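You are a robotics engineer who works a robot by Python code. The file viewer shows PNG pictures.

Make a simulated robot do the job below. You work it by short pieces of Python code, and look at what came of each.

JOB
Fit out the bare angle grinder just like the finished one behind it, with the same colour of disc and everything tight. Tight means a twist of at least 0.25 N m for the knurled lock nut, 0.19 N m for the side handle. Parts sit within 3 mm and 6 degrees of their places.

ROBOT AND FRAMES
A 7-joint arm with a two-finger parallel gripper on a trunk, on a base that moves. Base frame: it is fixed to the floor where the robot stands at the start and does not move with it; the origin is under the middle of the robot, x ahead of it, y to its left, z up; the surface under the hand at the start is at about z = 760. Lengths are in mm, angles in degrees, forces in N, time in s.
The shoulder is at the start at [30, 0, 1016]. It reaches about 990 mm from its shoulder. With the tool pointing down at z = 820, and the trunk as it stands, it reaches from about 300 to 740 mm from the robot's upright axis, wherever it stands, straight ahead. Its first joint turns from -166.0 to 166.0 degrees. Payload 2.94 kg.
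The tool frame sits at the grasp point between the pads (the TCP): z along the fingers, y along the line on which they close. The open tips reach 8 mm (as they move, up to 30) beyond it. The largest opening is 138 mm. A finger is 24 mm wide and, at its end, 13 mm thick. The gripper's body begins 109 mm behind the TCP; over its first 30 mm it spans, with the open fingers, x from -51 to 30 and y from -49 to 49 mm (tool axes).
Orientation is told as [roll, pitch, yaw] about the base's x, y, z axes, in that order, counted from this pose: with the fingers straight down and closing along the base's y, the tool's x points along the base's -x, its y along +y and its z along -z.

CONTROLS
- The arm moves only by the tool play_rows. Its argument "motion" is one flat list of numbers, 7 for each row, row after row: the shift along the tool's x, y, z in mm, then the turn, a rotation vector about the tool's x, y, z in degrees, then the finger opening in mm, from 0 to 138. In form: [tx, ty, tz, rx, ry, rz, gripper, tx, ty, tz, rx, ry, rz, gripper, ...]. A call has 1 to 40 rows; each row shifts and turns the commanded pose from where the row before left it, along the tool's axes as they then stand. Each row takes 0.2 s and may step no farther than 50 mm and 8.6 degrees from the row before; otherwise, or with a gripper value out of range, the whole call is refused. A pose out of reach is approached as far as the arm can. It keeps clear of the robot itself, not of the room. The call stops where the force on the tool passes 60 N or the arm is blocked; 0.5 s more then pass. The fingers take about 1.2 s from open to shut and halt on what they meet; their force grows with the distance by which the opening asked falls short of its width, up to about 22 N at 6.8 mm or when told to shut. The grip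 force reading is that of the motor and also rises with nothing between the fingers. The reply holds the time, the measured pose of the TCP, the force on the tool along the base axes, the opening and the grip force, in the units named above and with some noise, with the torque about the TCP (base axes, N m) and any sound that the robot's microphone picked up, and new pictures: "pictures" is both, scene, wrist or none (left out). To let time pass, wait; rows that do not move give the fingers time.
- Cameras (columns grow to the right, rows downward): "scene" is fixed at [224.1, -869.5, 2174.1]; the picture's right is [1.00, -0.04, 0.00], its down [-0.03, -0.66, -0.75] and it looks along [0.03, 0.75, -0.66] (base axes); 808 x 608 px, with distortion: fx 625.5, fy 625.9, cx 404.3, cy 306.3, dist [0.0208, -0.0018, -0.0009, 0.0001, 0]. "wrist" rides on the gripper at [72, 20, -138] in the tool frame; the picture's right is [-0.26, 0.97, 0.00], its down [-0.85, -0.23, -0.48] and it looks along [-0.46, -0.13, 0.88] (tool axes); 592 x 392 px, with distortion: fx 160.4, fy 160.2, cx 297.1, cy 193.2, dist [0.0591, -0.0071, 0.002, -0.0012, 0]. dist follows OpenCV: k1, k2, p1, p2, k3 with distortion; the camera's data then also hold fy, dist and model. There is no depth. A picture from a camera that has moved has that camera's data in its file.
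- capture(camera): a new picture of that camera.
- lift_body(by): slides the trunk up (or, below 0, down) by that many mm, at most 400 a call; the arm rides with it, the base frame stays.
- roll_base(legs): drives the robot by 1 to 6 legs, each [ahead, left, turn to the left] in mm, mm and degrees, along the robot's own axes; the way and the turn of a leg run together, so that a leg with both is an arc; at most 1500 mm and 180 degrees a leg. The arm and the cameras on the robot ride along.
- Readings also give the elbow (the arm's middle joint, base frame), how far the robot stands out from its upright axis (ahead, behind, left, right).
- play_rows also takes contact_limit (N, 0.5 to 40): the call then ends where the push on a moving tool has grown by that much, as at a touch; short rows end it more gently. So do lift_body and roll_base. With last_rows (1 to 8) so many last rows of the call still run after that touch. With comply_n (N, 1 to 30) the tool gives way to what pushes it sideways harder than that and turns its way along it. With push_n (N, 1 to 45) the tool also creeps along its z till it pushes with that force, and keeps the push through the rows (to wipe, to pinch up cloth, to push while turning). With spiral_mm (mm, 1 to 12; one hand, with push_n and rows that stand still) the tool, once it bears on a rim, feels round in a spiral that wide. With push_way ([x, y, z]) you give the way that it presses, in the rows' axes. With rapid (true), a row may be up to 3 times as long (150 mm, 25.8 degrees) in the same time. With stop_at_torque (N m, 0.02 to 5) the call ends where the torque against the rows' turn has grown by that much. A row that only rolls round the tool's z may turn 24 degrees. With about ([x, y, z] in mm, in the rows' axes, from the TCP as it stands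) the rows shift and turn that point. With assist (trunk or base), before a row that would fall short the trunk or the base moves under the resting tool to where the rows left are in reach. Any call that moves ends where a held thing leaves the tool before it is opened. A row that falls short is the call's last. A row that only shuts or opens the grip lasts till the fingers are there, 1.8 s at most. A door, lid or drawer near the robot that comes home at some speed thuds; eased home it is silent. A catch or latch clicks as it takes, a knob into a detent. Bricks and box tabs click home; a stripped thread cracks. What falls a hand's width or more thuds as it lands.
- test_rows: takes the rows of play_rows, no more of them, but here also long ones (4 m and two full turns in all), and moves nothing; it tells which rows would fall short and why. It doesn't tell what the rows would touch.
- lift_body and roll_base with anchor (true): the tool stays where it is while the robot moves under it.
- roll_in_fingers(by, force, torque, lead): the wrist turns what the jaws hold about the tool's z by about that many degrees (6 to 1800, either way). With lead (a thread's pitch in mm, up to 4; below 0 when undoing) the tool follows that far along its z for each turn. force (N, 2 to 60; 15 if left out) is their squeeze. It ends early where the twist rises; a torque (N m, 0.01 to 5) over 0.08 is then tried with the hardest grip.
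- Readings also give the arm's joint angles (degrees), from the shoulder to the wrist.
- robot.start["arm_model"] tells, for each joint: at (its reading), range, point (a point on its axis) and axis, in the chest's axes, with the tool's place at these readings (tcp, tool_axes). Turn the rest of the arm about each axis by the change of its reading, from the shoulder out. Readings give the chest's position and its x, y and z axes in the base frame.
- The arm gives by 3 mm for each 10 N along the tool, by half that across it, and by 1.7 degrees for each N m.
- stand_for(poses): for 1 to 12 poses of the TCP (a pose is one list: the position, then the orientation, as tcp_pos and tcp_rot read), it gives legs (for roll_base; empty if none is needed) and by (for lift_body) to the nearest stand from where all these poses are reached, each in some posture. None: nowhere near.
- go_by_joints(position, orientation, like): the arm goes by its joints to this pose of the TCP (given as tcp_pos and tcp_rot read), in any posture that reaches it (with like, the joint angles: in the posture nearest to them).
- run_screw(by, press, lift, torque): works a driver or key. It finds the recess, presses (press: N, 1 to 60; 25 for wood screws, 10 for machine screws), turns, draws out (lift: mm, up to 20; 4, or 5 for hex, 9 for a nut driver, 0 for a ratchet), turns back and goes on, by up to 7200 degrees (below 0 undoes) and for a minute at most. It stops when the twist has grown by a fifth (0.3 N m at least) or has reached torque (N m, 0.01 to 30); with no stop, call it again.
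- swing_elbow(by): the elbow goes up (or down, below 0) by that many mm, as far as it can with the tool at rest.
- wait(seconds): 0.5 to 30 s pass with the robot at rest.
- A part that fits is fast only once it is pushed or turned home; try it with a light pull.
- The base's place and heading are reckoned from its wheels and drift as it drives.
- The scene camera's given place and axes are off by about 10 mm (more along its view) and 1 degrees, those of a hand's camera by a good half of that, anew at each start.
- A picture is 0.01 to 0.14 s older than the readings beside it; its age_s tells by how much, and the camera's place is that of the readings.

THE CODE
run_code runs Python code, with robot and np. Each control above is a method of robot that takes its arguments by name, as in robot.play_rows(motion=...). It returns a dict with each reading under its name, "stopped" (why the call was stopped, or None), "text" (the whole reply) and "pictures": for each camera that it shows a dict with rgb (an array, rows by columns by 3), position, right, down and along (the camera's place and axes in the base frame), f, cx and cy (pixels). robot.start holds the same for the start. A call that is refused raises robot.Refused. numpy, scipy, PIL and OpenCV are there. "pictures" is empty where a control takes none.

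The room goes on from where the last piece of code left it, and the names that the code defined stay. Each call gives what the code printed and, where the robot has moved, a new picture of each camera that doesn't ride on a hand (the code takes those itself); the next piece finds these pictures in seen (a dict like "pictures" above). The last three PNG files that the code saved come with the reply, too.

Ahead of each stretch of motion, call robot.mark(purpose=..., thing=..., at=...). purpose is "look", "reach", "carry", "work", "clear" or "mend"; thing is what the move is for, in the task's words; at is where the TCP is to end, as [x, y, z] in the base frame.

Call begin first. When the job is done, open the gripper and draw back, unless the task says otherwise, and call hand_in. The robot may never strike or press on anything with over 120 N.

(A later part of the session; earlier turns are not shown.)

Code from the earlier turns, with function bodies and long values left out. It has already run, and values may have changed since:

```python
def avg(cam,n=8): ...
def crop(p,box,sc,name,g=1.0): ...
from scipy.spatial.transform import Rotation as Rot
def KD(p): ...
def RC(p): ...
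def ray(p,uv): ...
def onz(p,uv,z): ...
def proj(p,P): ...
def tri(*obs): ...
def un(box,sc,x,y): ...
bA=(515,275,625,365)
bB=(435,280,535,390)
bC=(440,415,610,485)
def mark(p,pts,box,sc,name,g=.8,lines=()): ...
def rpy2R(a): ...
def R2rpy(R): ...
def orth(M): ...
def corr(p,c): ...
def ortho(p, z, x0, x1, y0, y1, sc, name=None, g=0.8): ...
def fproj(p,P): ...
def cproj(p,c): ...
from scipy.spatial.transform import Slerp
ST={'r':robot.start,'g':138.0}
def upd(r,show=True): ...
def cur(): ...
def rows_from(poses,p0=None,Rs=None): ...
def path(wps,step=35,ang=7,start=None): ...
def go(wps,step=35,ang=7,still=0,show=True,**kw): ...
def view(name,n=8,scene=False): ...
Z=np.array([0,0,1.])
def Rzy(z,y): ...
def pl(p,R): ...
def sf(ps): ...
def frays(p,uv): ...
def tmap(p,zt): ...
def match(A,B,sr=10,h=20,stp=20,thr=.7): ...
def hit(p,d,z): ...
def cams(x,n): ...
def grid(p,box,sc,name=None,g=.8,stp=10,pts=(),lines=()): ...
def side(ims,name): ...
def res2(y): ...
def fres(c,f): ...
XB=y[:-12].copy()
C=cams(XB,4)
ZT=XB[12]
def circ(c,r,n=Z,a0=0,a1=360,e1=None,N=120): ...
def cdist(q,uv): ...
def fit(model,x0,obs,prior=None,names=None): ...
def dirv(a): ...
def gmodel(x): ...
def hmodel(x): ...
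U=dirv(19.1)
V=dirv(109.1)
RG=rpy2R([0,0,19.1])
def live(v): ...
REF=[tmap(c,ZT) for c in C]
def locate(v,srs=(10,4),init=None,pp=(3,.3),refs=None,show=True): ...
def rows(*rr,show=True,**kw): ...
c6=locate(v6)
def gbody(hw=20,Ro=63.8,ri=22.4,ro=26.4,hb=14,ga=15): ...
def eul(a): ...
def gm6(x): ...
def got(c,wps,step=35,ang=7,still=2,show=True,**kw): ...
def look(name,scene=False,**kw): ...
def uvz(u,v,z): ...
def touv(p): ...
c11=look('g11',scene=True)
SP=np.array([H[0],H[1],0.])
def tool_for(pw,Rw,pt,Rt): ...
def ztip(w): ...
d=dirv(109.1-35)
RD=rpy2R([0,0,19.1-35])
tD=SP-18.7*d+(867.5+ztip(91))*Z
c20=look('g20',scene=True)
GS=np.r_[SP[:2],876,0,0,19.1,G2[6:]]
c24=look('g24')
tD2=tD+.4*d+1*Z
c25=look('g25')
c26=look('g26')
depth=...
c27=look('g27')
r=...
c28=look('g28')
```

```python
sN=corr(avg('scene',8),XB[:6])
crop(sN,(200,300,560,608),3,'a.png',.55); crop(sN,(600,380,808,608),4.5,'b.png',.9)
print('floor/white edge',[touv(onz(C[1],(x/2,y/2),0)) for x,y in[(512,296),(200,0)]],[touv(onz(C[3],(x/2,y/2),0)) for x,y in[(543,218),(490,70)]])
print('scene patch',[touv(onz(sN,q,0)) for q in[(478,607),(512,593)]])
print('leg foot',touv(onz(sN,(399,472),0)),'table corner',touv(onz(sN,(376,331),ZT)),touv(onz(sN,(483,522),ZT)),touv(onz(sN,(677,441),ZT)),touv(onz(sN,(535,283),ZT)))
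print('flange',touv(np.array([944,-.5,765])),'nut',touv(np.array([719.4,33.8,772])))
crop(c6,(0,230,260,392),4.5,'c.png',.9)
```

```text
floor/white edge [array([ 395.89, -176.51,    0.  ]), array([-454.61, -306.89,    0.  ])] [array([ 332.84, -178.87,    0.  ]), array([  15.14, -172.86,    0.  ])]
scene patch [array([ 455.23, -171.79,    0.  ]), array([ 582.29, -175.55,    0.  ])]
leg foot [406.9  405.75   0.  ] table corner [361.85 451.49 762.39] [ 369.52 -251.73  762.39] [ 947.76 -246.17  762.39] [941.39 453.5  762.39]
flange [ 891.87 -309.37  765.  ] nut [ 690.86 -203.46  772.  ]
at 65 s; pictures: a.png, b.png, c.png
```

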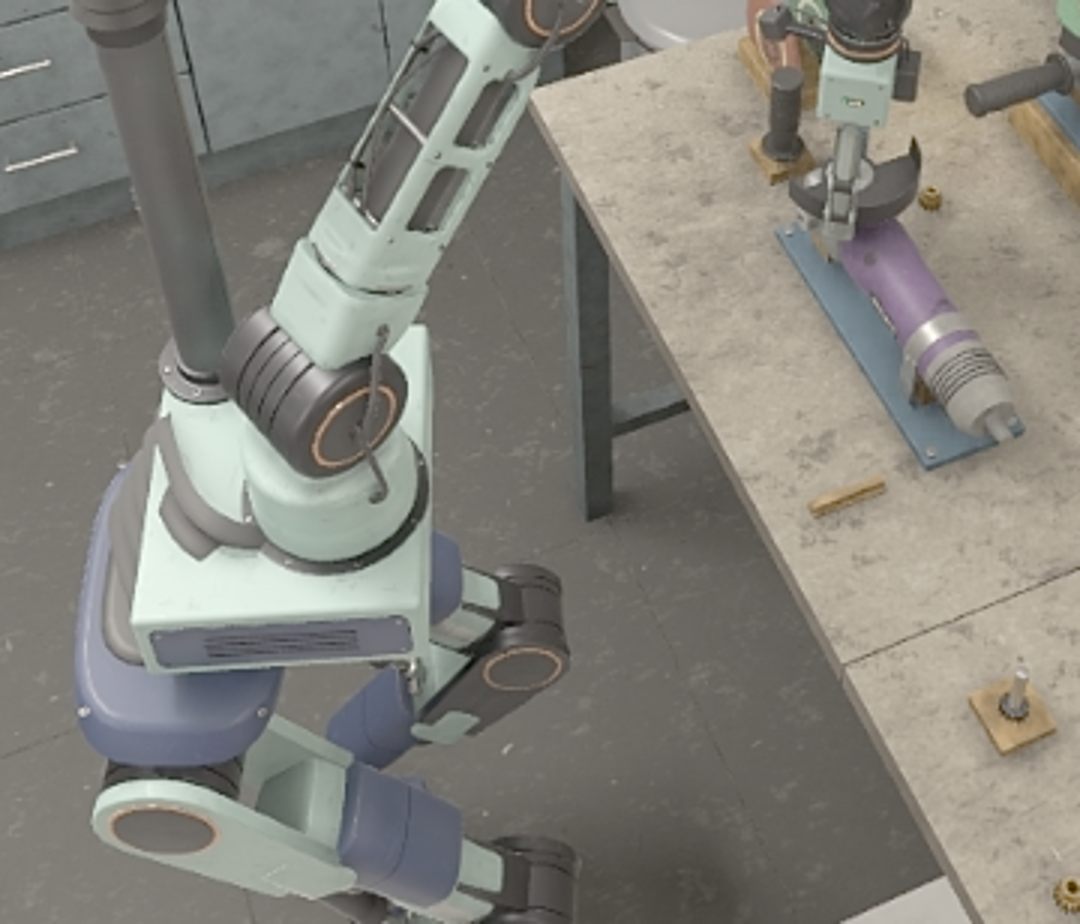

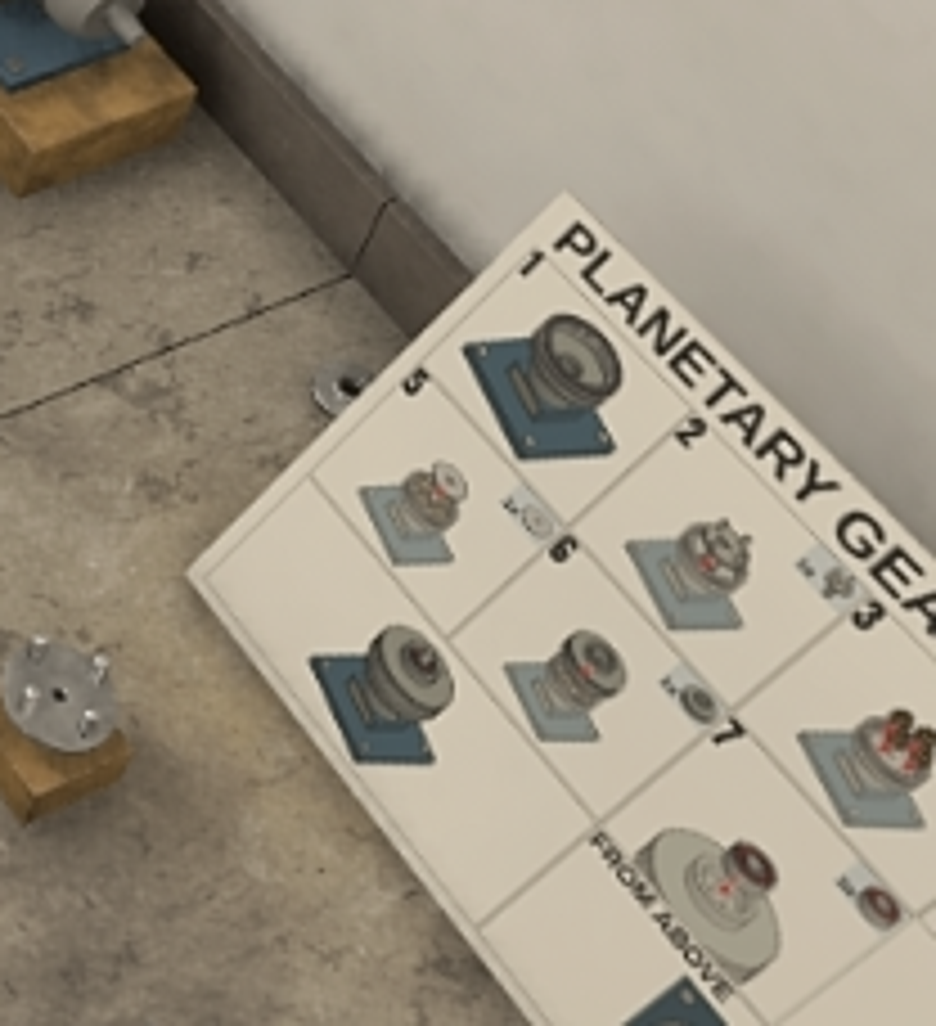

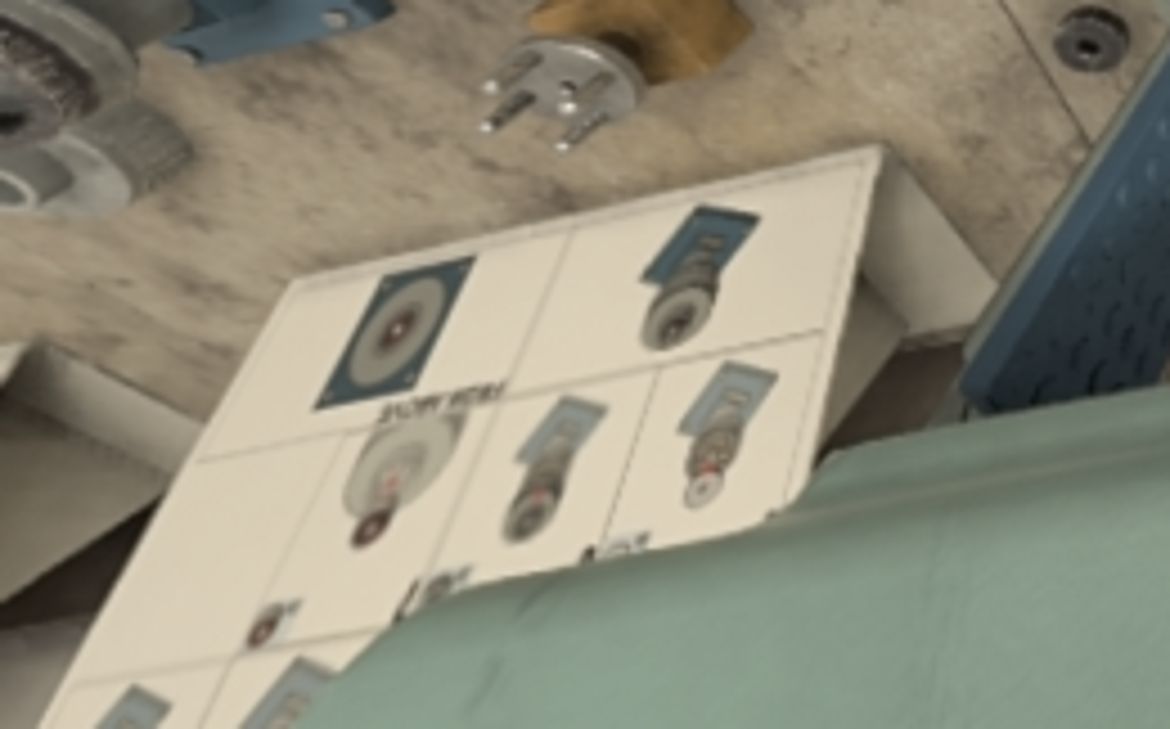

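```python
pb=(600,380)
print('poster BL',touv(onz(sN,un(pb,4.5,187,572),ZT)),touv(onz(c6,un((0,230),4.5,880,146),ZT)),'base rear',touv(onz(c6,un((0,230),4.5,995,280),ZT)))
P,e=tri((sN,un(pb,4.5,313,475)),(c6,un((0,230),4.5,822,329))); print('grid pt',touv(P),e)
def onplane(p,uv,n,c):
    d=ray(p,uv); o=np.array(p['position']); return o+d*(c-o@n)/(d@n)
vp=touv(onz(sN,un(pb,4.5,187,572),ZT))[1]
print('poster TL',touv(onplane(sN,un(pb,4.5,566,190),V,vp)))
print('backsplash top',touv(onplane(sN,un(pb,4.5,386,203),V,-246)),touv(onplane(sN,un(pb,4.5,400,199),V,-246)))
print('wall corner',touv(onz(sN,(409,262),0)))
crop(c6,(410,115,592,240),6.5,'a.png',.7); crop(sN,(438,280,508,370),11,'b.png',.7); crop(C[2],(400,125,592,245),6,'c.png',.7)
```

```text
poster BL [ 740.17 -364.32  762.39] [ 741.93 -373.31  762.39] base rear [ 890.8  -368.18  762.39]
grid pt [ 783.46 -376.76  848.6 ] [array([-0.25,  0.35]), array([0.12, 0.41])]
poster TL [ 887.99 -364.32 1022.47]
backsplash top [ 950.19 -246.    831.77] [ 960.76 -246.    829.98]
wall corner [ 956.82 1606.89    0.  ]
at 65 s; pictures: a.png, b.png, c.png
```

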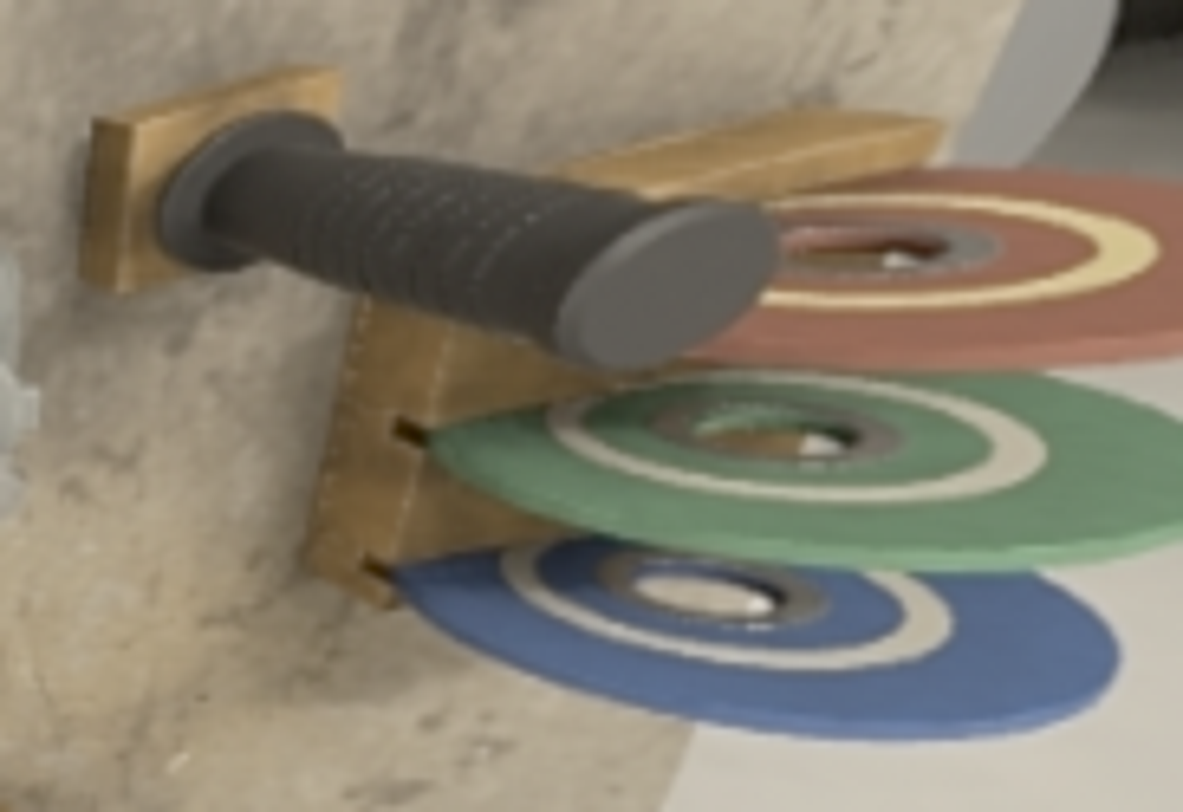

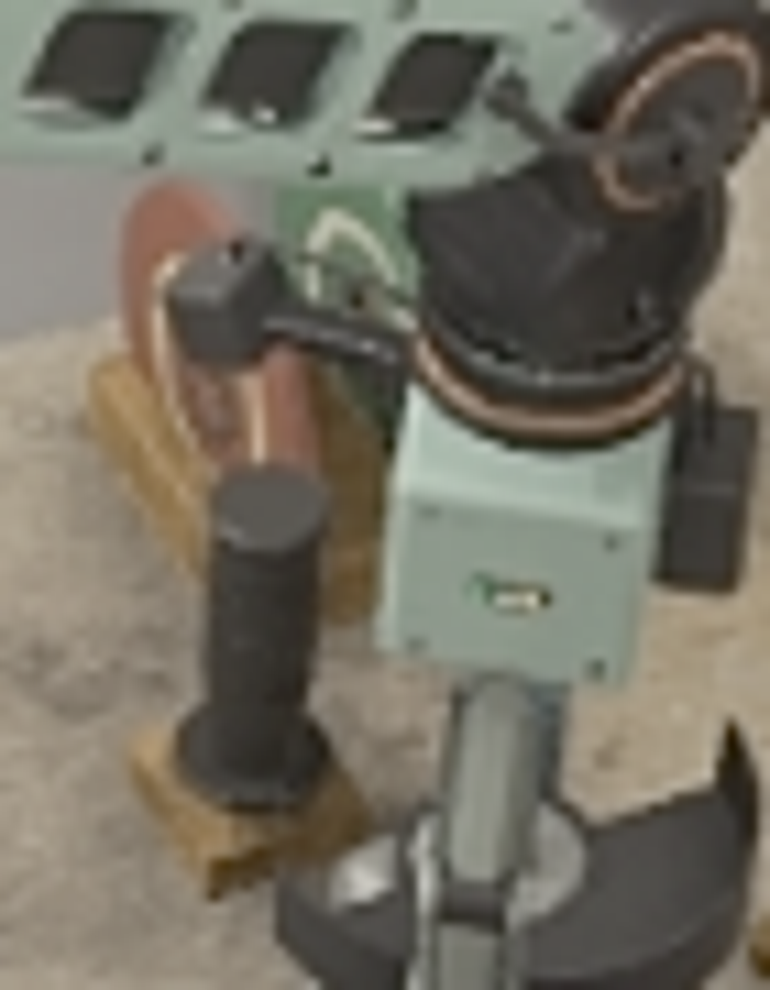

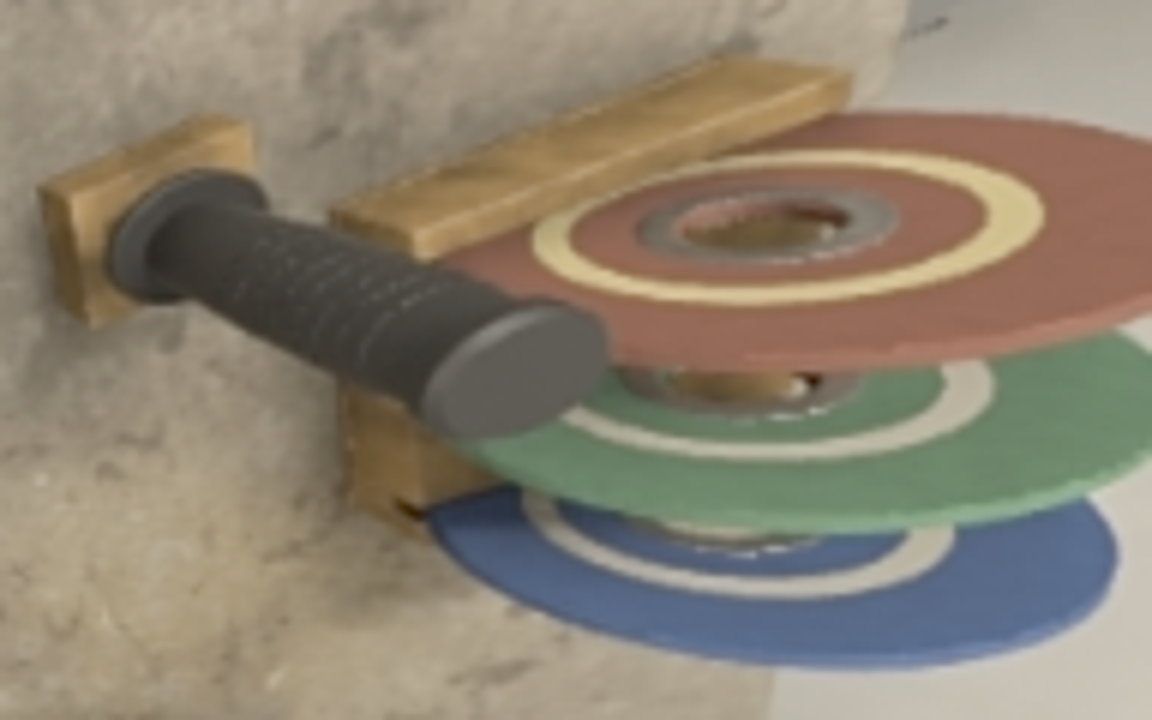

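```python
def dmodel(x):
    u,v,z,yaw,lean,R,rr,t=x; n=dirv(yaw)*np.cos(np.radians(lean))+Z*np.sin(np.radians(lean)); c=uvz(u,v,z)
    return dict(ring=circ(c-n*t/2,rr,n),f=circ(c-n*t/2,R,n),b=circ(c+n*t/2,R,n))
dobs=[(c6,(410,115),6.5,dict(ring=[(545,418),(600,463),(700,492),(820,503),(950,492),(1047,452),(1000,410),(900,380)],f=[(1100,385),(1170,410),(500,410)],b=[(700,555),(900,572),(1100,555),(520,500)])),
(C[2],(400,125),6,dict(ring=[(600,435),(750,461),(900,440),(995,385)],b=[(550,492),(800,532),(1000,510),(1130,462)])),
(C[0],bB,9,dict(ring=[(298,170),(275,215),(300,300),(358,372),(378,325),(350,235)],f=[(252,170),(270,260),(320,355),(275,115)],b=[(420,320),(395,225),(340,140)]))]
D=fit(dmodel,[640,390,828,19.1,0,57.5,32,6],dobs,prior=lambda x:[(x[3]-19.1)/1,(x[7]-5)/2],names='u v z yaw lean R rr t')
def hamodel(x):
    u,v,z,r,u2,v2,z2,r2=x; return dict(t=circ(uvz(u,v,z),r),f=circ(uvz(u2,v2,z2),r2))
haobs=[(c6,(410,115),6.5,dict(t=[(555,330),(620,372),(720,335),(782,245),(730,198),(640,225),(580,280)],f=[(160,225),(190,160),(270,113),(335,135),(200,270)])),
(C[2],(400,125),6,dict(t=[(425,405),(480,438),(570,405),(607,345),(550,303),(470,335)],f=[(110,265),(135,210),(210,170),(265,195),(150,303)])),
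(sN,(438,280),11,dict(t=[(210,505),(270,463),(330,505),(270,548)],f=[(172,750),(250,808),(332,760)]))]
HA=fit(hamodel,[560,272,890,15,560,272,790,22],haobs,names='u v z r u2 v2 z2 r2')
side([mark(c6,[],(410,115,592,240),4,None,.7,list(dmodel(D).values())+list(hamodel(HA).values())),mark(C[0],[],(438,280,508,370),7,None,.7,list(dmodel(D).values())+list(hamodel(HA).values()))],'a.png')
AM=robot.start['arm_model']; AP=np.array(AM['point']);AA=np.array(AM['axis']);AA/=np.linalg.norm(AA,axis=1)[:,None];Q0=np.array(AM['at']);QR=np.array(AM['range'])
def rod(a,t):
    K=np.array([[0,-a[2],a[1]],[a[2],0,-a[0]],[-a[1],a[0],0]]); return np.eye(3)+np.sin(t)*K+(1-np.cos(t))*K@K
def fk(q):
    R=np.eye(3);t=np.zeros(3);P=[];A=[]
    for i in range(7):
        P.append(R@AP[i]+t);A.append(R@AA[i]);Ri=rod(AA[i],np.radians(q[i]-Q0[i]));t=t+R@(AP[i]-Ri@AP[i]);R=R@Ri
    return R@np.array(AM['tcp'])+t,R@np.array(AM['tool_axes']).T,np.array(P),np.array(A)
def ik(p,R,q0,it=60,cen=.3):
    q=np.array(q0,float); mid=QR.mean(1); hw=(QR[:,1]-QR[:,0])/2
    for k in range(it):
        a,Ra,P,A=fk(q); e=np.r_[(p-a)/300,Rot.from_matrix(R@Ra.T).as_rotvec()]
        J=np.vstack([np.cross(A,a-P).T/300,A.T]); Ji=J.T@np.linalg.inv(J@J.T+1e-4*np.eye(6))
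        g=-((q-mid)/hw)**5*(cen if k<it-8 else 0)
        dq=Ji@e+(np.eye(7)-Ji@J)@g; dq*=min(1,.3/(np.abs(dq).max()+1e-9)); q=np.clip(q+np.degrees(dq),QR[:,0],QR[:,1])
    a,Ra,P,A=fk(q); return q,np.linalg.norm(p-a)+np.degrees(Rot.from_matrix(R@Ra.T).magnitude())*5,P
print(fk(ST['r']['joint angles'])[0]+ST['r']['chest position'],ST['r']['tcp_pos'],ST['r']['joint angles'])
```

```text
u=652.2±1.0 v=366.0±1.4 z=822.9±1.2 yaw=20.8±0.5 lean=2.8±0.8 R=55.1±0.7 rr=35.7±0.4 t=7.1±0.8 rms px 0.88
u=561.9±0.9 v=260.9±1.3 z=882.1±1.2 r=16.8±0.2 u2=562.5±1.2 v2=261.3±1.5 z2=786.7±2.1 r2=21.4±0.3 rms px 0.28
[483.79 292.22 889.03] [483.8, 292.0, 889.0] [-37.7, 32.1, -7.1, 87.5, 4.6, 60.9, 45.5]
at 65 s; pictures: a.png
```

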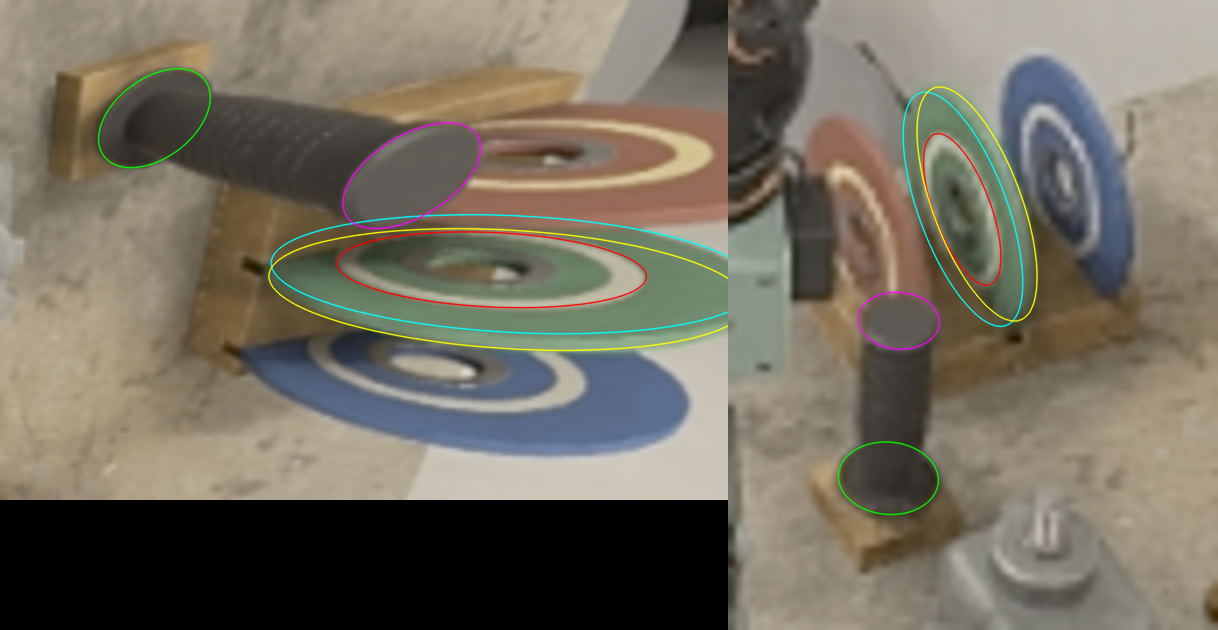

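```python
def tochest(B,p,R):
    Rb=eul([0,0,B[2]]); return Rb.T@(p-uvz(B[0],B[1],1016+B[3])),Rb.T@R
def margin(q): return float(np.min(np.minimum(q-QR[:,0],QR[:,1]-q)))
def track(B,poses,q,n=6,cen=.3):
    out=[]; prev=None
    for p,R in poses:
        if prev is not None:
            sl=Slerp([0,1],Rot.from_matrix([prev[1],R]))
            for t in np.linspace(0,1,n+1)[1:-1]: q,e,P=ik(*tochest(B,prev[0]*(1-t)+p*t,sl(t).as_matrix()),q,14,cen)
        q,e,P=ik(*tochest(B,p,R),q,40,cen); prev=(p,R); out.append((q,e,P))
    return out
RF=Rot.from_rotvec(np.radians(-7)*dirv(79)).as_matrix()@rpy2R([0,0,-11]); print(R2rpy(RF),RF[:,2])
FL=uvz(892,-309,793); qs=np.array([0,30,0,90,0,60,0.])
def dd(a): return np.cos(np.radians(a))*U-np.sin(np.radians(a))*V
for B in [(200,-60,19,0),(200,-130,19,0),(170,-130,19,0),(200,-200,19,0)]:
    print(B)
    seq=[('flange',FL,RF),('fplace',SP+910*Z,RF),('dpick',uvz(652,366,878),Rzy(-Z,-U)),('dlift',uvz(652,366,960),Rzy(-Z,-U)),('dplace',SP-55*dd(45)+890*Z,Rzy(dd(45),Z))]
    for s,(q,e,P) in zip(seq,track(B,[s[1:] for s in seq],qs)): print('  ',s[0],q.round(),round(e,1),round(margin(q)),P[3].round())
    seq=[('dpick2',uvz(652,366,878),Rzy(-Z,U)),('dplace2',SP-55*dd(45)+890*Z,Rzy(dd(45),-Z))]
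    for s,(q,e,P) in zip(seq,track(B,[s[1:] for s in seq],np.array([-40,30,0,90,0,60,120.]))): print('  ',s[0],q.round(),round(e,1),round(margin(q)),P[3].round())
    seq=[('hpick',uvz(562,261,882),RG),('hins',uvz(390,131,833),Rzy(U,V))]
    for s,(q,e,P) in zip(seq,track(B,[s[1:] for s in seq],qs)): print('  ',s[0],q.round(),round(e,1),round(margin(q)),P[3].round(),P[5].round())
```

```text
[ -0.  -7. -11.] [ 0.12 -0.02 -0.99]
(200, -60, 19, 0)
   flange [17. 62. -8. 48.  6. 63.  7.] 0.0 46 [ 349. -102.  136.]
   fplace [-39.   6.  -5. 122.  -8.  49.  69.] 0.0 25 [ 88.  43. 354.]
   dpick [-36.  43.  17.  72. -12.  67. -37.] 0.0 48 [243. 164. 241.]
   dlift [-38.  39.  13.  64.  -9.  78. -40.] 0.0 37 [224. 161. 259.]
   dplace [ -96.   54.  -23.  112.  -50.   86. -113.] 0.0 29 [ 12. 310. 186.]
   dpick2 [-61.  44. -26.  72.  20.  68. 123.] 0.0 47 [177. 231. 236.]
   dplace2 [-105.   58.  -33.  112.  -43.   79.   61.] 0.0 35 [-33. 315. 166.]
   hpick [-36.  22.  10. 106.  -4.  53.  48.] 0.0 41 [159. 101. 322.] [361. 322. 138.]
   hins [-164.   73.  -35.  144.  -32.   46.  167.] 6.4 0 [-304.  116.   78.] [ -80.  192. -183.]
(200, -130, 19, 0)
   flange [11. 58. -8. 57.  6. 58. 13.] 0.0 55 [346. -64. 163.]
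   fplace [-48.  12.  -7. 114.  -7.  52.  76.] 0.0 33 [106.  79. 345.]
   dpick [-43.  53.  16.  53. -13.  75. -34.] 0.0 40 [249. 214. 191.]
   dlift [-46.  51.  10.  43.  -8.  87. -37.] 0.0 28 [234. 220. 201.]
   dplace [ -98.   60.  -26.   98.  -46.   90. -123.] 0.0 25 [ -0. 325. 155.]
   dpick2 [-61.  54. -26.  53.  22.  76. 130.] 0.0 39 [192. 265. 186.]
   dplace2 [-108.   65.  -40.   98.  -36.   83.   49.] 0.0 32 [-53. 329. 126.]
   hpick [-43.  29.  10.  95.  -5.  57.  54.] 0.0 52 [175. 141. 300.] [361. 392. 138.]
   hins [-160.   75.  -42.  134.  -34.   48.  159.] 0.0 4 [-295.  142.   71.] [ -82.  261. -183.]
(170, -130, 19, 0)
   flange [11. 65. -7. 44.  5. 65. 14.] 0.0 42 [363. -69. 123.]
   fplace [-47.  15.  -8. 110.  -6.  52.  72.] 0.0 37 [122.  90. 338.]
   dpick [-42.  58.  15.  44. -13.  80. -38.] 0.0 35 [262. 223. 164.]
   dlift [-46.  58.   8.  29.  -7.  93. -41.] 0.0 22 [253. 235. 161.]
   dplace [ 164.  118.  -26.    2.  -45.  115. -172.] 1509.7 0 [-266.  -69. -196.]
   dpick2 [-56.  59. -23.  44.  20.  80. 130.] 0.0 35 [221. 261. 161.]
   dplace2 [ 164.  118.  -29.    2.   -0.  115. -172.] 1507.2 0 [-267.  -68. -195.]
   hpick [-41.  31.   9.  90.  -5.  59.  51.] 0.0 56 [190. 146. 290.] [391. 392. 138.]
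   hins [-162.   82.  -47.  136.  -30.   40.  154.] 0.0 2 [-303.  137.   30.] [ -52.  261. -183.]
(200, -200, 19, 0)
   flange [ 4. 55. -8. 63.  4. 56. 19.] 0.0 59 [343. -28. 178.]
   fplace [-56.  19.  -8. 104.  -5.  55.  81.] 0.0 43 [119. 122. 328.]
   dpick [-51.  71.  15.  17. -14.  93. -35.] 6.2 15 [243. 280.  84.]
   dlift [-51.  64.  16.  19. -14.  98. -34.] 27.6 17 [235. 268. 129.]
   dplace [ -98.   67.  -28.   81.  -44.   96. -132.] 0.0 19 [  1. 341. 115.]
   dpick2 [-53.  80. -10.   2.  11. 101. 143.] 37.5 0 [250. 285.  32.]
   dplace2 [ 164.   69.  -55.    2.  -43.  114. -172.] 1834.5 0 [-308.  -68.  110.]
   hpick [-48.  37.   9.  81.  -6.  63.  58.] 0.0 52 [188. 185. 268.] [361. 462. 138.]
   hins [-150.   72.  -42.  124.  -42.   55.  157.] 0.0 14 [-264.  193.   85.] [ -83.  331. -183.]
at 65 s; pictures: none, as the robot has not moved
```

```python
for z in (800,850,876): print('chest corners',onz(sN,un((200,300),3,428,615),z),onz(sN,un((200,300),3,428,327),z),onz(sN,un((200,300),3,135,622),z))
robot.mark(purpose='clear',thing='guard',at=list(c28['tp']+60*Z))
rows([0,0,1.5,0,0,0,0],[0,0,0,0,0,0,104])
robot.mark(purpose='reach',thing='inner flange',at=list(FL))
got(c28,[(c28['tp']+50*Z,RD,104),(uvz(570,80,965),RD,104),(uvz(640,-90,970),rpy2R([0,0,-11]),60)],step=32,still=2)
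c30=look('f0',scene=True)
crop(c30,(0,0,592,392),2,'a.png',.8)
```

```text
chest corners [ 98.86 -70.74 800.  ] [ 95.24 215.75 800.  ] [-132.83  -60.7   800.  ]
chest corners [103.16 -99.56 850.  ] [ 99.67 176.39 850.  ] [-120.    -89.89  850.  ]
chest corners [ 105.39 -114.55  876.  ] [101.97 155.92 876.  ] [-113.33 -105.06  876.  ]
t 65.5 pos [484.7, 292.5, 890.7] rot [0.2, 0.3, -16.1] F [0.1, 0.4, 0.4] M [-0.01, -0.01, -0.03] w 104.0 gf 0.0 stop None {"joints allow a turn about the tool's z of": [160.0, -260.0]}
t 67.9 pos [635.4, 127.0, 972.0] rot [0.0, 0.0, -10.9] F [0.4, -0.2, 0.9] M [-0.02, 0.02, -0.05] w 59.8 gf 0.0 stop None {'mean force': [0.02, -0.19, 0.04], "joints allow a turn about the tool's z of": [170.0, -210.0]}
f0 n 1269 rms 0.28 tool [633.03 125.86 971.25] [ -0.03  -0.03 -10.94] minus reading [-2.37 -1.14 -0.75] [-0.03 -0.03 -0.04]
at 68 s; pictures: scene, a.png
```

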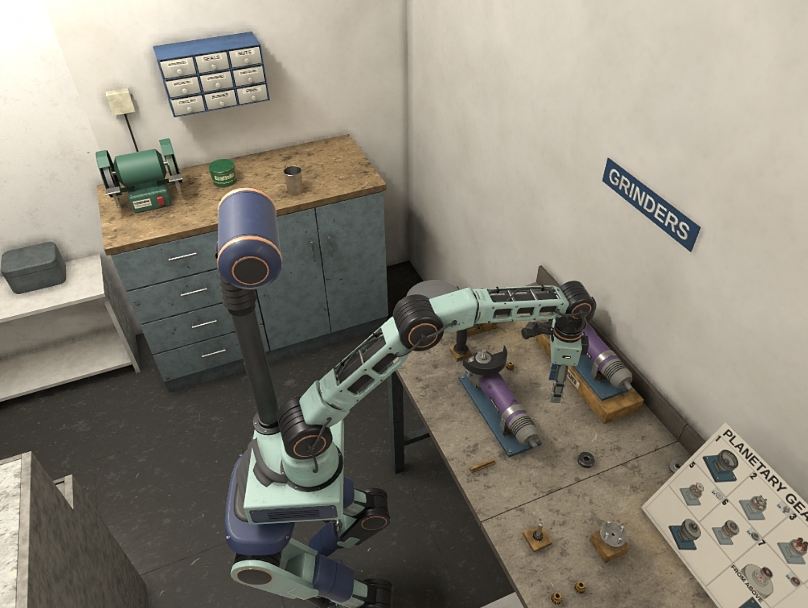

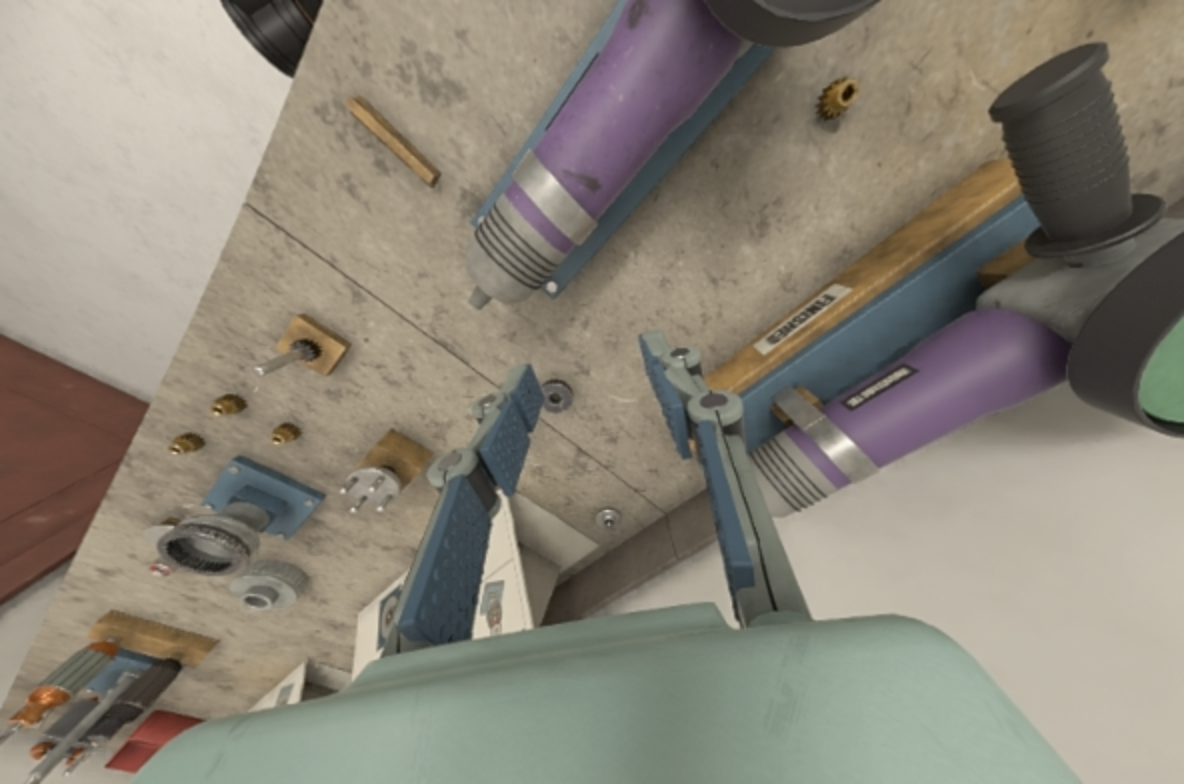

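```python
print('tails',touv(onz(c30['S'],(536,446),833)),touv(onz(c30['S'],(630.5,389.5),883)),'fin handle end',touv(tri((c30['S'],un(bA,10,95,588)),(c30,(524,40)))[0]))
r=upd(robot.roll_base(legs=[[210,-39.5,19.4]],anchor=True)); print(r['text'])
upd(robot.wait(seconds=.5))
c31=look('f1',scene=True,srs=(24,6,4),pp=(15,2))
```

```text
tails [ 564.46 -154.25  833.  ] [ 857.43 -126.45  883.  ] fin handle end [717.77 171.48 871.19]
t 72.7 pos [634.6, 129.4, 972.6] rot [0.1, -0.2, -10.4] F [-0.5, -0.2, -0.1] M [0.0, -0.02, -0.02] w 59.8 gf 0.0 stop None {}
time: 72.7
tcp_pos: [634.6, 129.4, 972.6]
tcp_rot: [0.1, -0.2, -10.4]
force: [-0.5, -0.2, -0.1]
torque: [0.0, -0.02, -0.02]
grip_width: 59.8
gripper_force: 0.0
joint angles: [-11.8, 8.0, -15.4, 108.5, 2.4, 63.5, 25.5]
elbow: [315.8, 40.1, 1370.0]
trunk travel left (down, up): [-236.0, 217.0]
robot x, y, heading: [214.7, -3.6, 19.7]
stands out: [494.0, 283.0, 283.0, 283.0]
chest position: [212.1, -4.3, 1015.8]
chest axes: [[0.9421, 0.3354, 0.0002], [-0.3354, 0.9421, -0.0001], [-0.0002, 0.0, 1.0]]
t 73.2 pos [634.7, 129.5, 972.5] rot [0.1, -0.2, -10.4] F [0.2, -0.4, 0.3] M [0.03, 0.0, 0.01] w 59.8 gf 0.0 stop None {'mean force': [-0.31, 0.13, 0.07]}
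f1 n 1294 rms 0.28 tool [632.88 126.29 971.5 ] [  0.12  -0.27 -10.61] minus reading [-1.82 -3.21 -1.  ] [ 0.01 -0.07 -0.21]
at 73 s; pictures: scene
```

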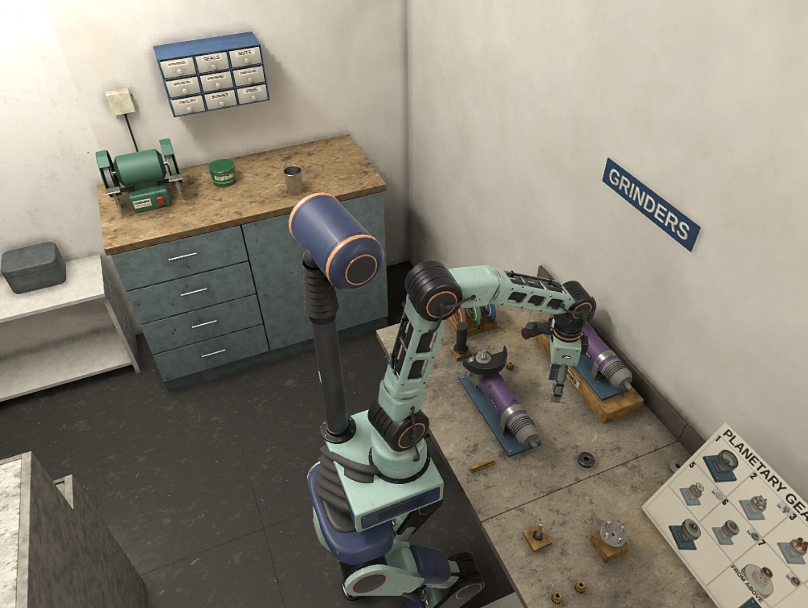

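```python
REF+= [tmap(c,ZT) for c in (c6,c11,c31)]
got(c31,[(uvz(790,-250,925),RF,56)],step=32,still=2)
c32=look('f2'); REF.append(tmap(c32,ZT))
got(c32,[(uvz(860,-295,885),RF,56),(FL-55*RF[:,2],RF,56)],step=25,still=3)
c33=look('f3',scene=True)
crop(c32,(0,0,592,392),2,'a.png',.8);crop(c33,(0,0,592,392),2,'b.png',.8); crop(c33,(255,140,335,220),12,'c.png',.8)
```

```text
t 75.6 pos [829.8, 24.4, 925.9] rot [0.3, -7.0, -10.7] F [1.0, 0.3, 0.4] M [0.01, 0.02, 0.01] w 55.8 gf 0.0 stop None {'mean force': [0.22, -0.24, 0.05], "joints allow a turn about the tool's z of": [190.0, -220.0]}
f2 n 1538 rms 0.37 tool [826.79  21.08 925.13] [  0.29  -6.91 -10.92] minus reading [-3.01 -3.32 -0.77] [ 0.    0.09 -0.22]
t 77.6 pos [941.9, 3.9, 847.8] rot [-0.2, -6.8, -10.7] F [-1.0, -1.0, -0.1] M [0.05, -0.02, 0.05] w 55.8 gf 0.1 stop None {'mean force': [-0.19, -0.39, -0.31], "joints allow a turn about the tool's z of": [180.0, -190.0]}
f3 n 756 rms 0.44 tool [936.63   0.95 848.78] [ -0.25  -7.02 -10.87] minus reading [-5.27 -2.95  0.98] [-0.09 -0.21 -0.17]
at 78 s; pictures: scene, a.png, b.png, c.png
```

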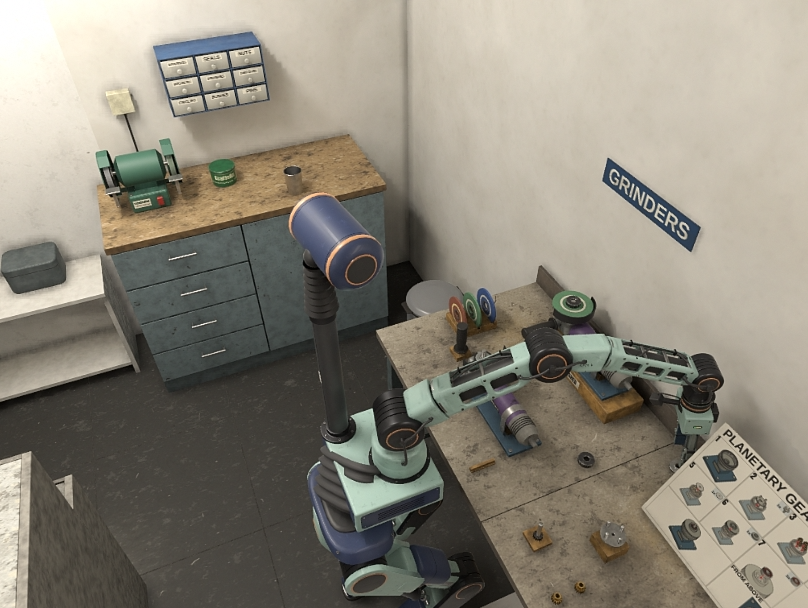

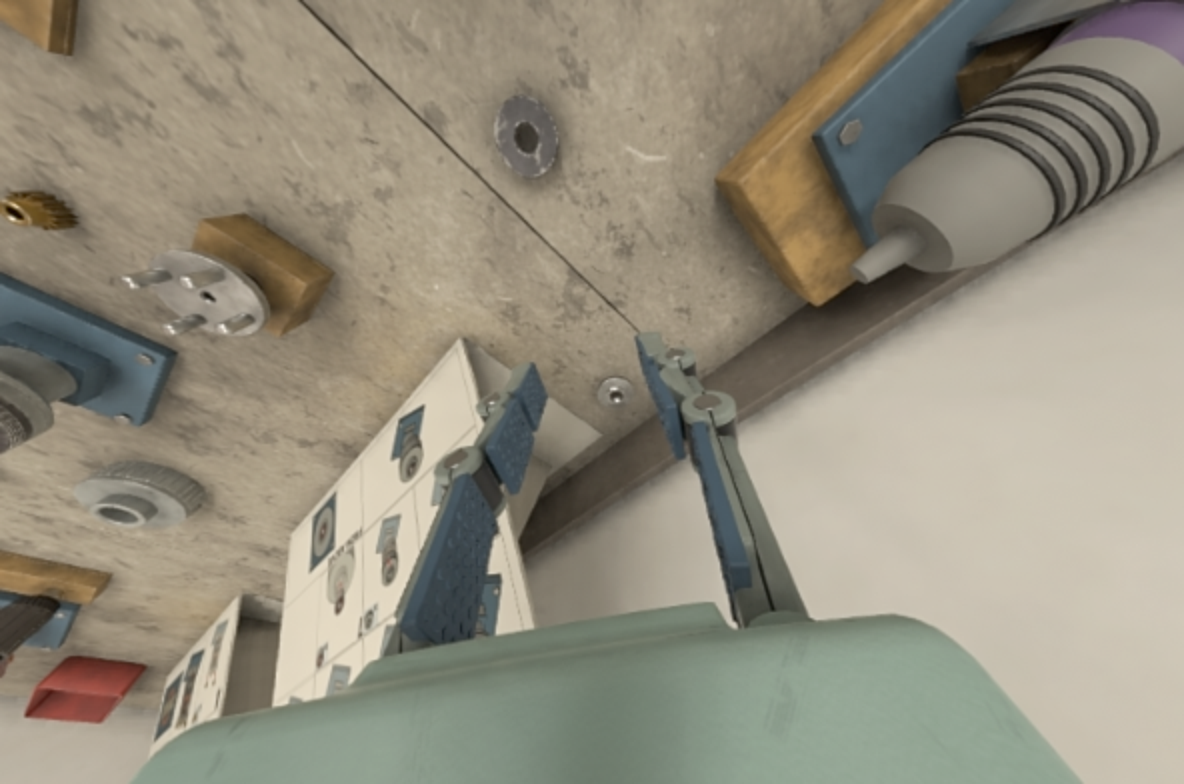

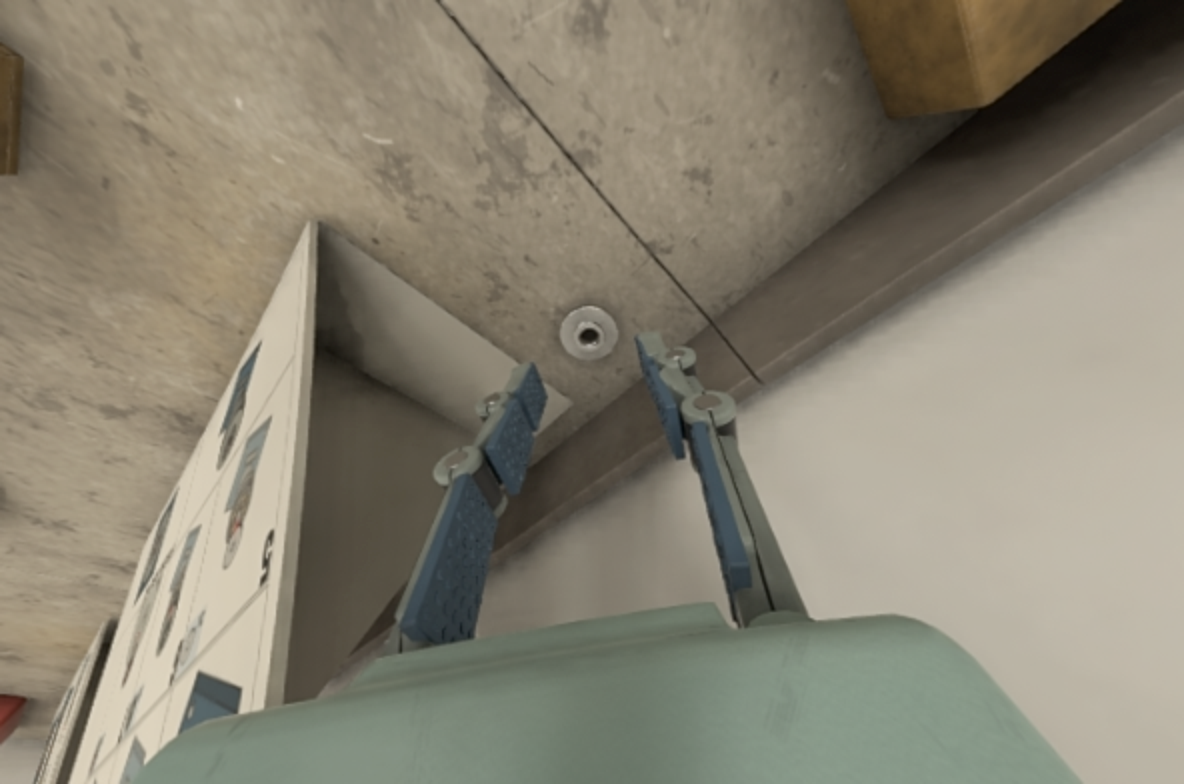

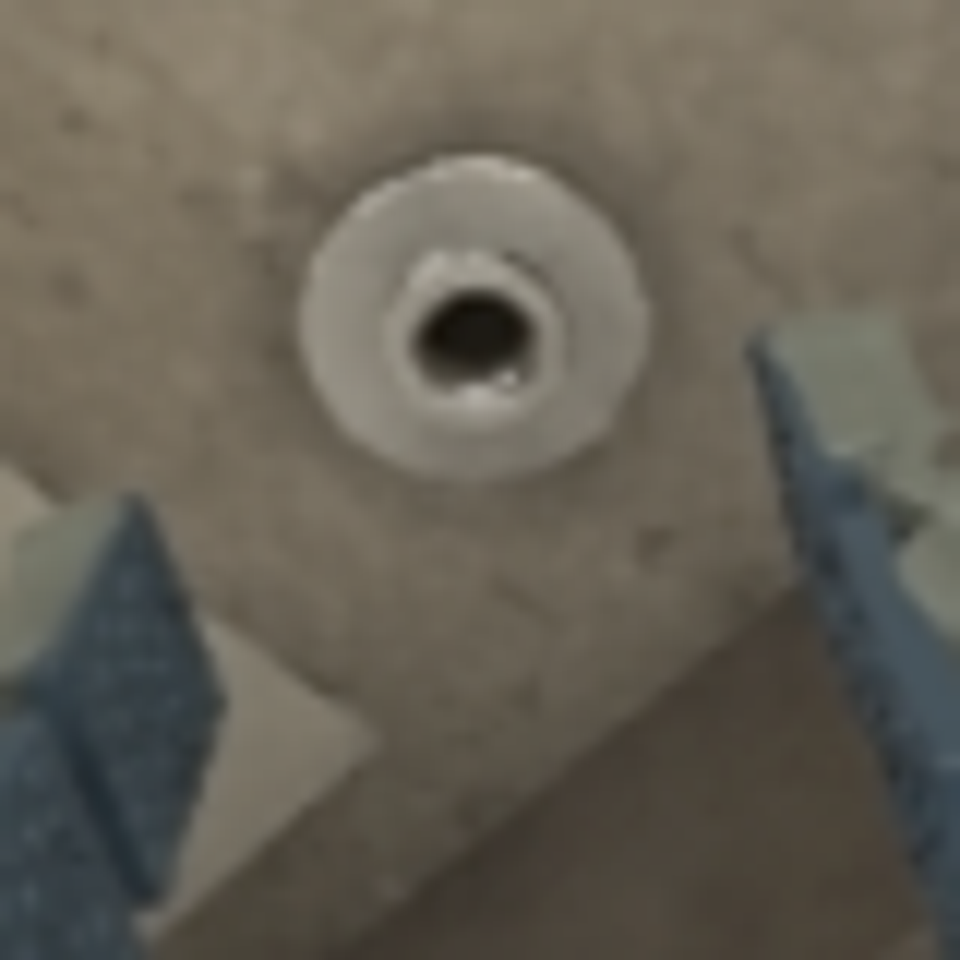

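```python
side([mark(c32,[],(292,181,322,211),20,None,.8),mark(c31,[],(289,244,319,274),20,None,.8)],'a.png')
crop(c32,(235,40,290,100),16,'b.png',.8)
print('poster',touv(onz(c33,(157,111),ZT)),touv(onz(c33,un((255,140),12,382,738),ZT+2)),'backsplash',touv(onz(c33,un((255,140),12,790,590),ZT)),touv(onz(c33,un((255,140),12,350,955),ZT)))
```

```text
poster [ 736.19 -370.27  762.39] [ 927.35 -365.43  764.39] backsplash [ 950.96 -310.99  762.39] [ 952.98 -400.6   762.39]
at 78 s; pictures: a.png, b.png
```

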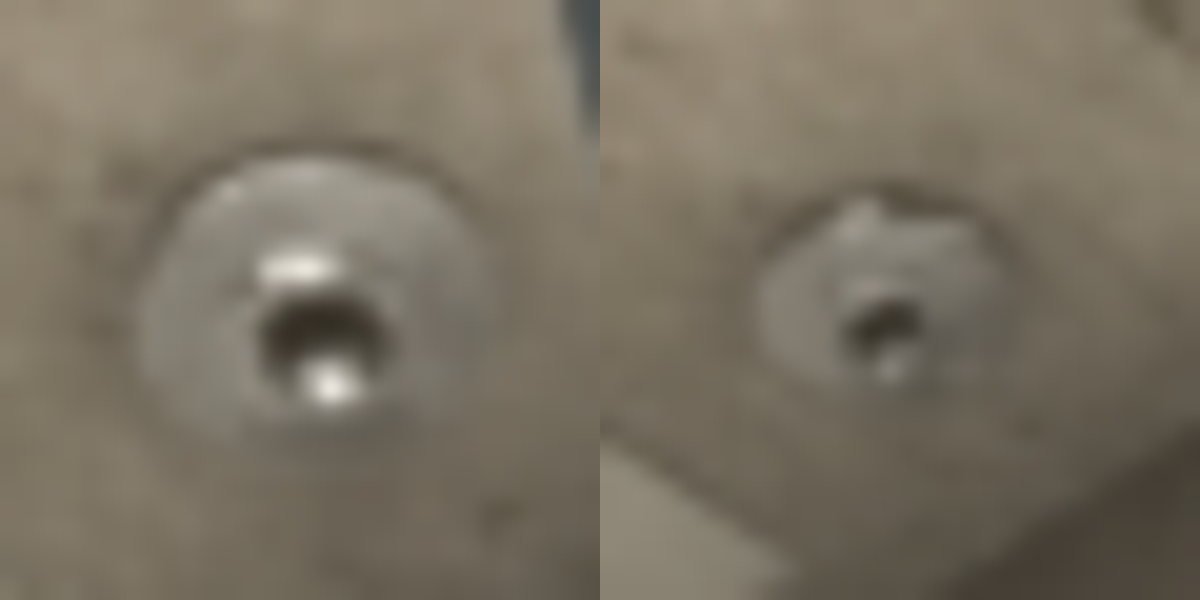

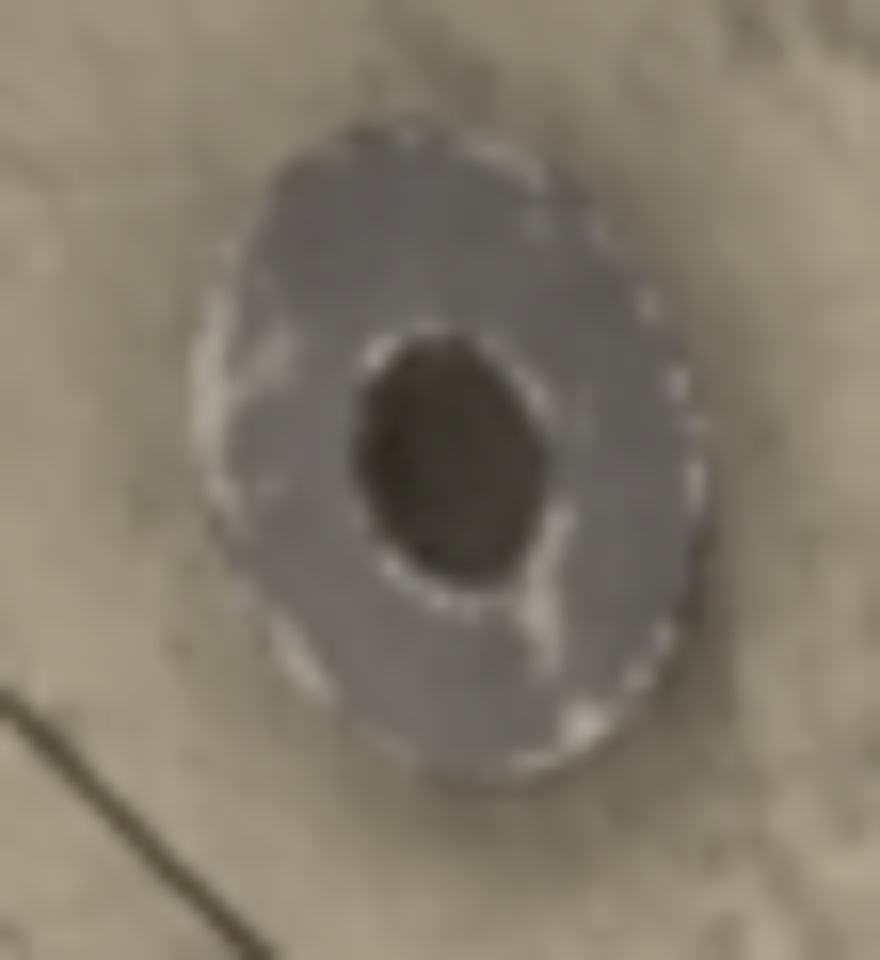

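```python
def fmodel(x):
    u,v,z,r,zb,rb,rh=x; return dict(o=circ(uvz(u,v,z),r),b=circ(uvz(u,v,zb),rb),h=circ(uvz(u,v,zb),rh),g=circ(uvz(u,v,ZT),r))
fobs=[(c33,(255,140),12,dict(o=[(297,320),(345,203),(475,152),(600,200),(652,318),(600,437),(475,485),(345,432)],b=[(390,345),(475,428),(557,345),(475,260)],h=[(412,342),(475,288),(537,340),(475,400)])),
(c32,(292,181),20,dict(o=[(138,320),(200,195),(320,155),(440,190),(492,290),(210,432)],h=[(255,345),(320,295),(392,345)],g=[(320,135),(215,168),(430,165)])),
(c31,(289-30,244),20,dict(o=[(755,305),(880,208),(1015,295),(800,375)],h=[(843,340),(885,297),(925,330)],g=[(880,180)])),
(c20['S'],(655,450),22,dict(o=[(315,370),(370,455),(330,290)],h=[(445,345),(490,302),(520,392)],g=[(360,475)]))]
FF=fit(fmodel,[892,-309,768,22,772,10.5,7.5],fobs,names='u v z r zb rb rh')
def nmodel(x):
    u,v,z,r,rh=x; return dict(o=circ(uvz(u,v,z),r),h=circ(uvz(u,v,z),rh),g=circ(uvz(u,v,ZT),r))
nobs=[(c32,(235,40),16,dict(o=[(190,400),(240,215),(390,118),(540,165),(660,300),(710,490),(660,690),(500,785),(340,725),(230,570)],h=[(348,450),(435,330),(525,390),(553,470),(470,595),(385,545)])),
(C[4],(270-100,230),8,dict(o=[(918,350),(990,403),(1063,345),(990,302)],g=[(990,270),(940,285),(1045,288)])),
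(C[3],(250,245),8,dict(o=[(140,150),(205,198),(268,145)],g=[(205,80)])),
(C[0],bC,7,dict(o=[(965,305),(1022,257),(1083,305)],g=[(1022,370)]))]
NN=fit(nmodel,[691,-203,776,22,7],nobs,names='u v z r rh')
side([mark(c33,[],(270,145,320,190),12,None,.8,list(fmodel(FF).values())),mark(c32,[],(235,40,290,100),9,None,.8,list(nmodel(NN).values()))],'a.png')
```

```text
u=892.3±0.4 v=-310.9±0.4 z=767.2±0.9 r=20.8±0.2 zb=772.4±1.0 rb=10.2±0.4 rh=7.1±0.3 rms px 0.3
u=690.9±0.2 v=-204.2±0.2 z=774.1±0.6 r=21.0±0.2 rh=8.3±0.3 rms px 0.26
at 78 s; pictures: a.png
```

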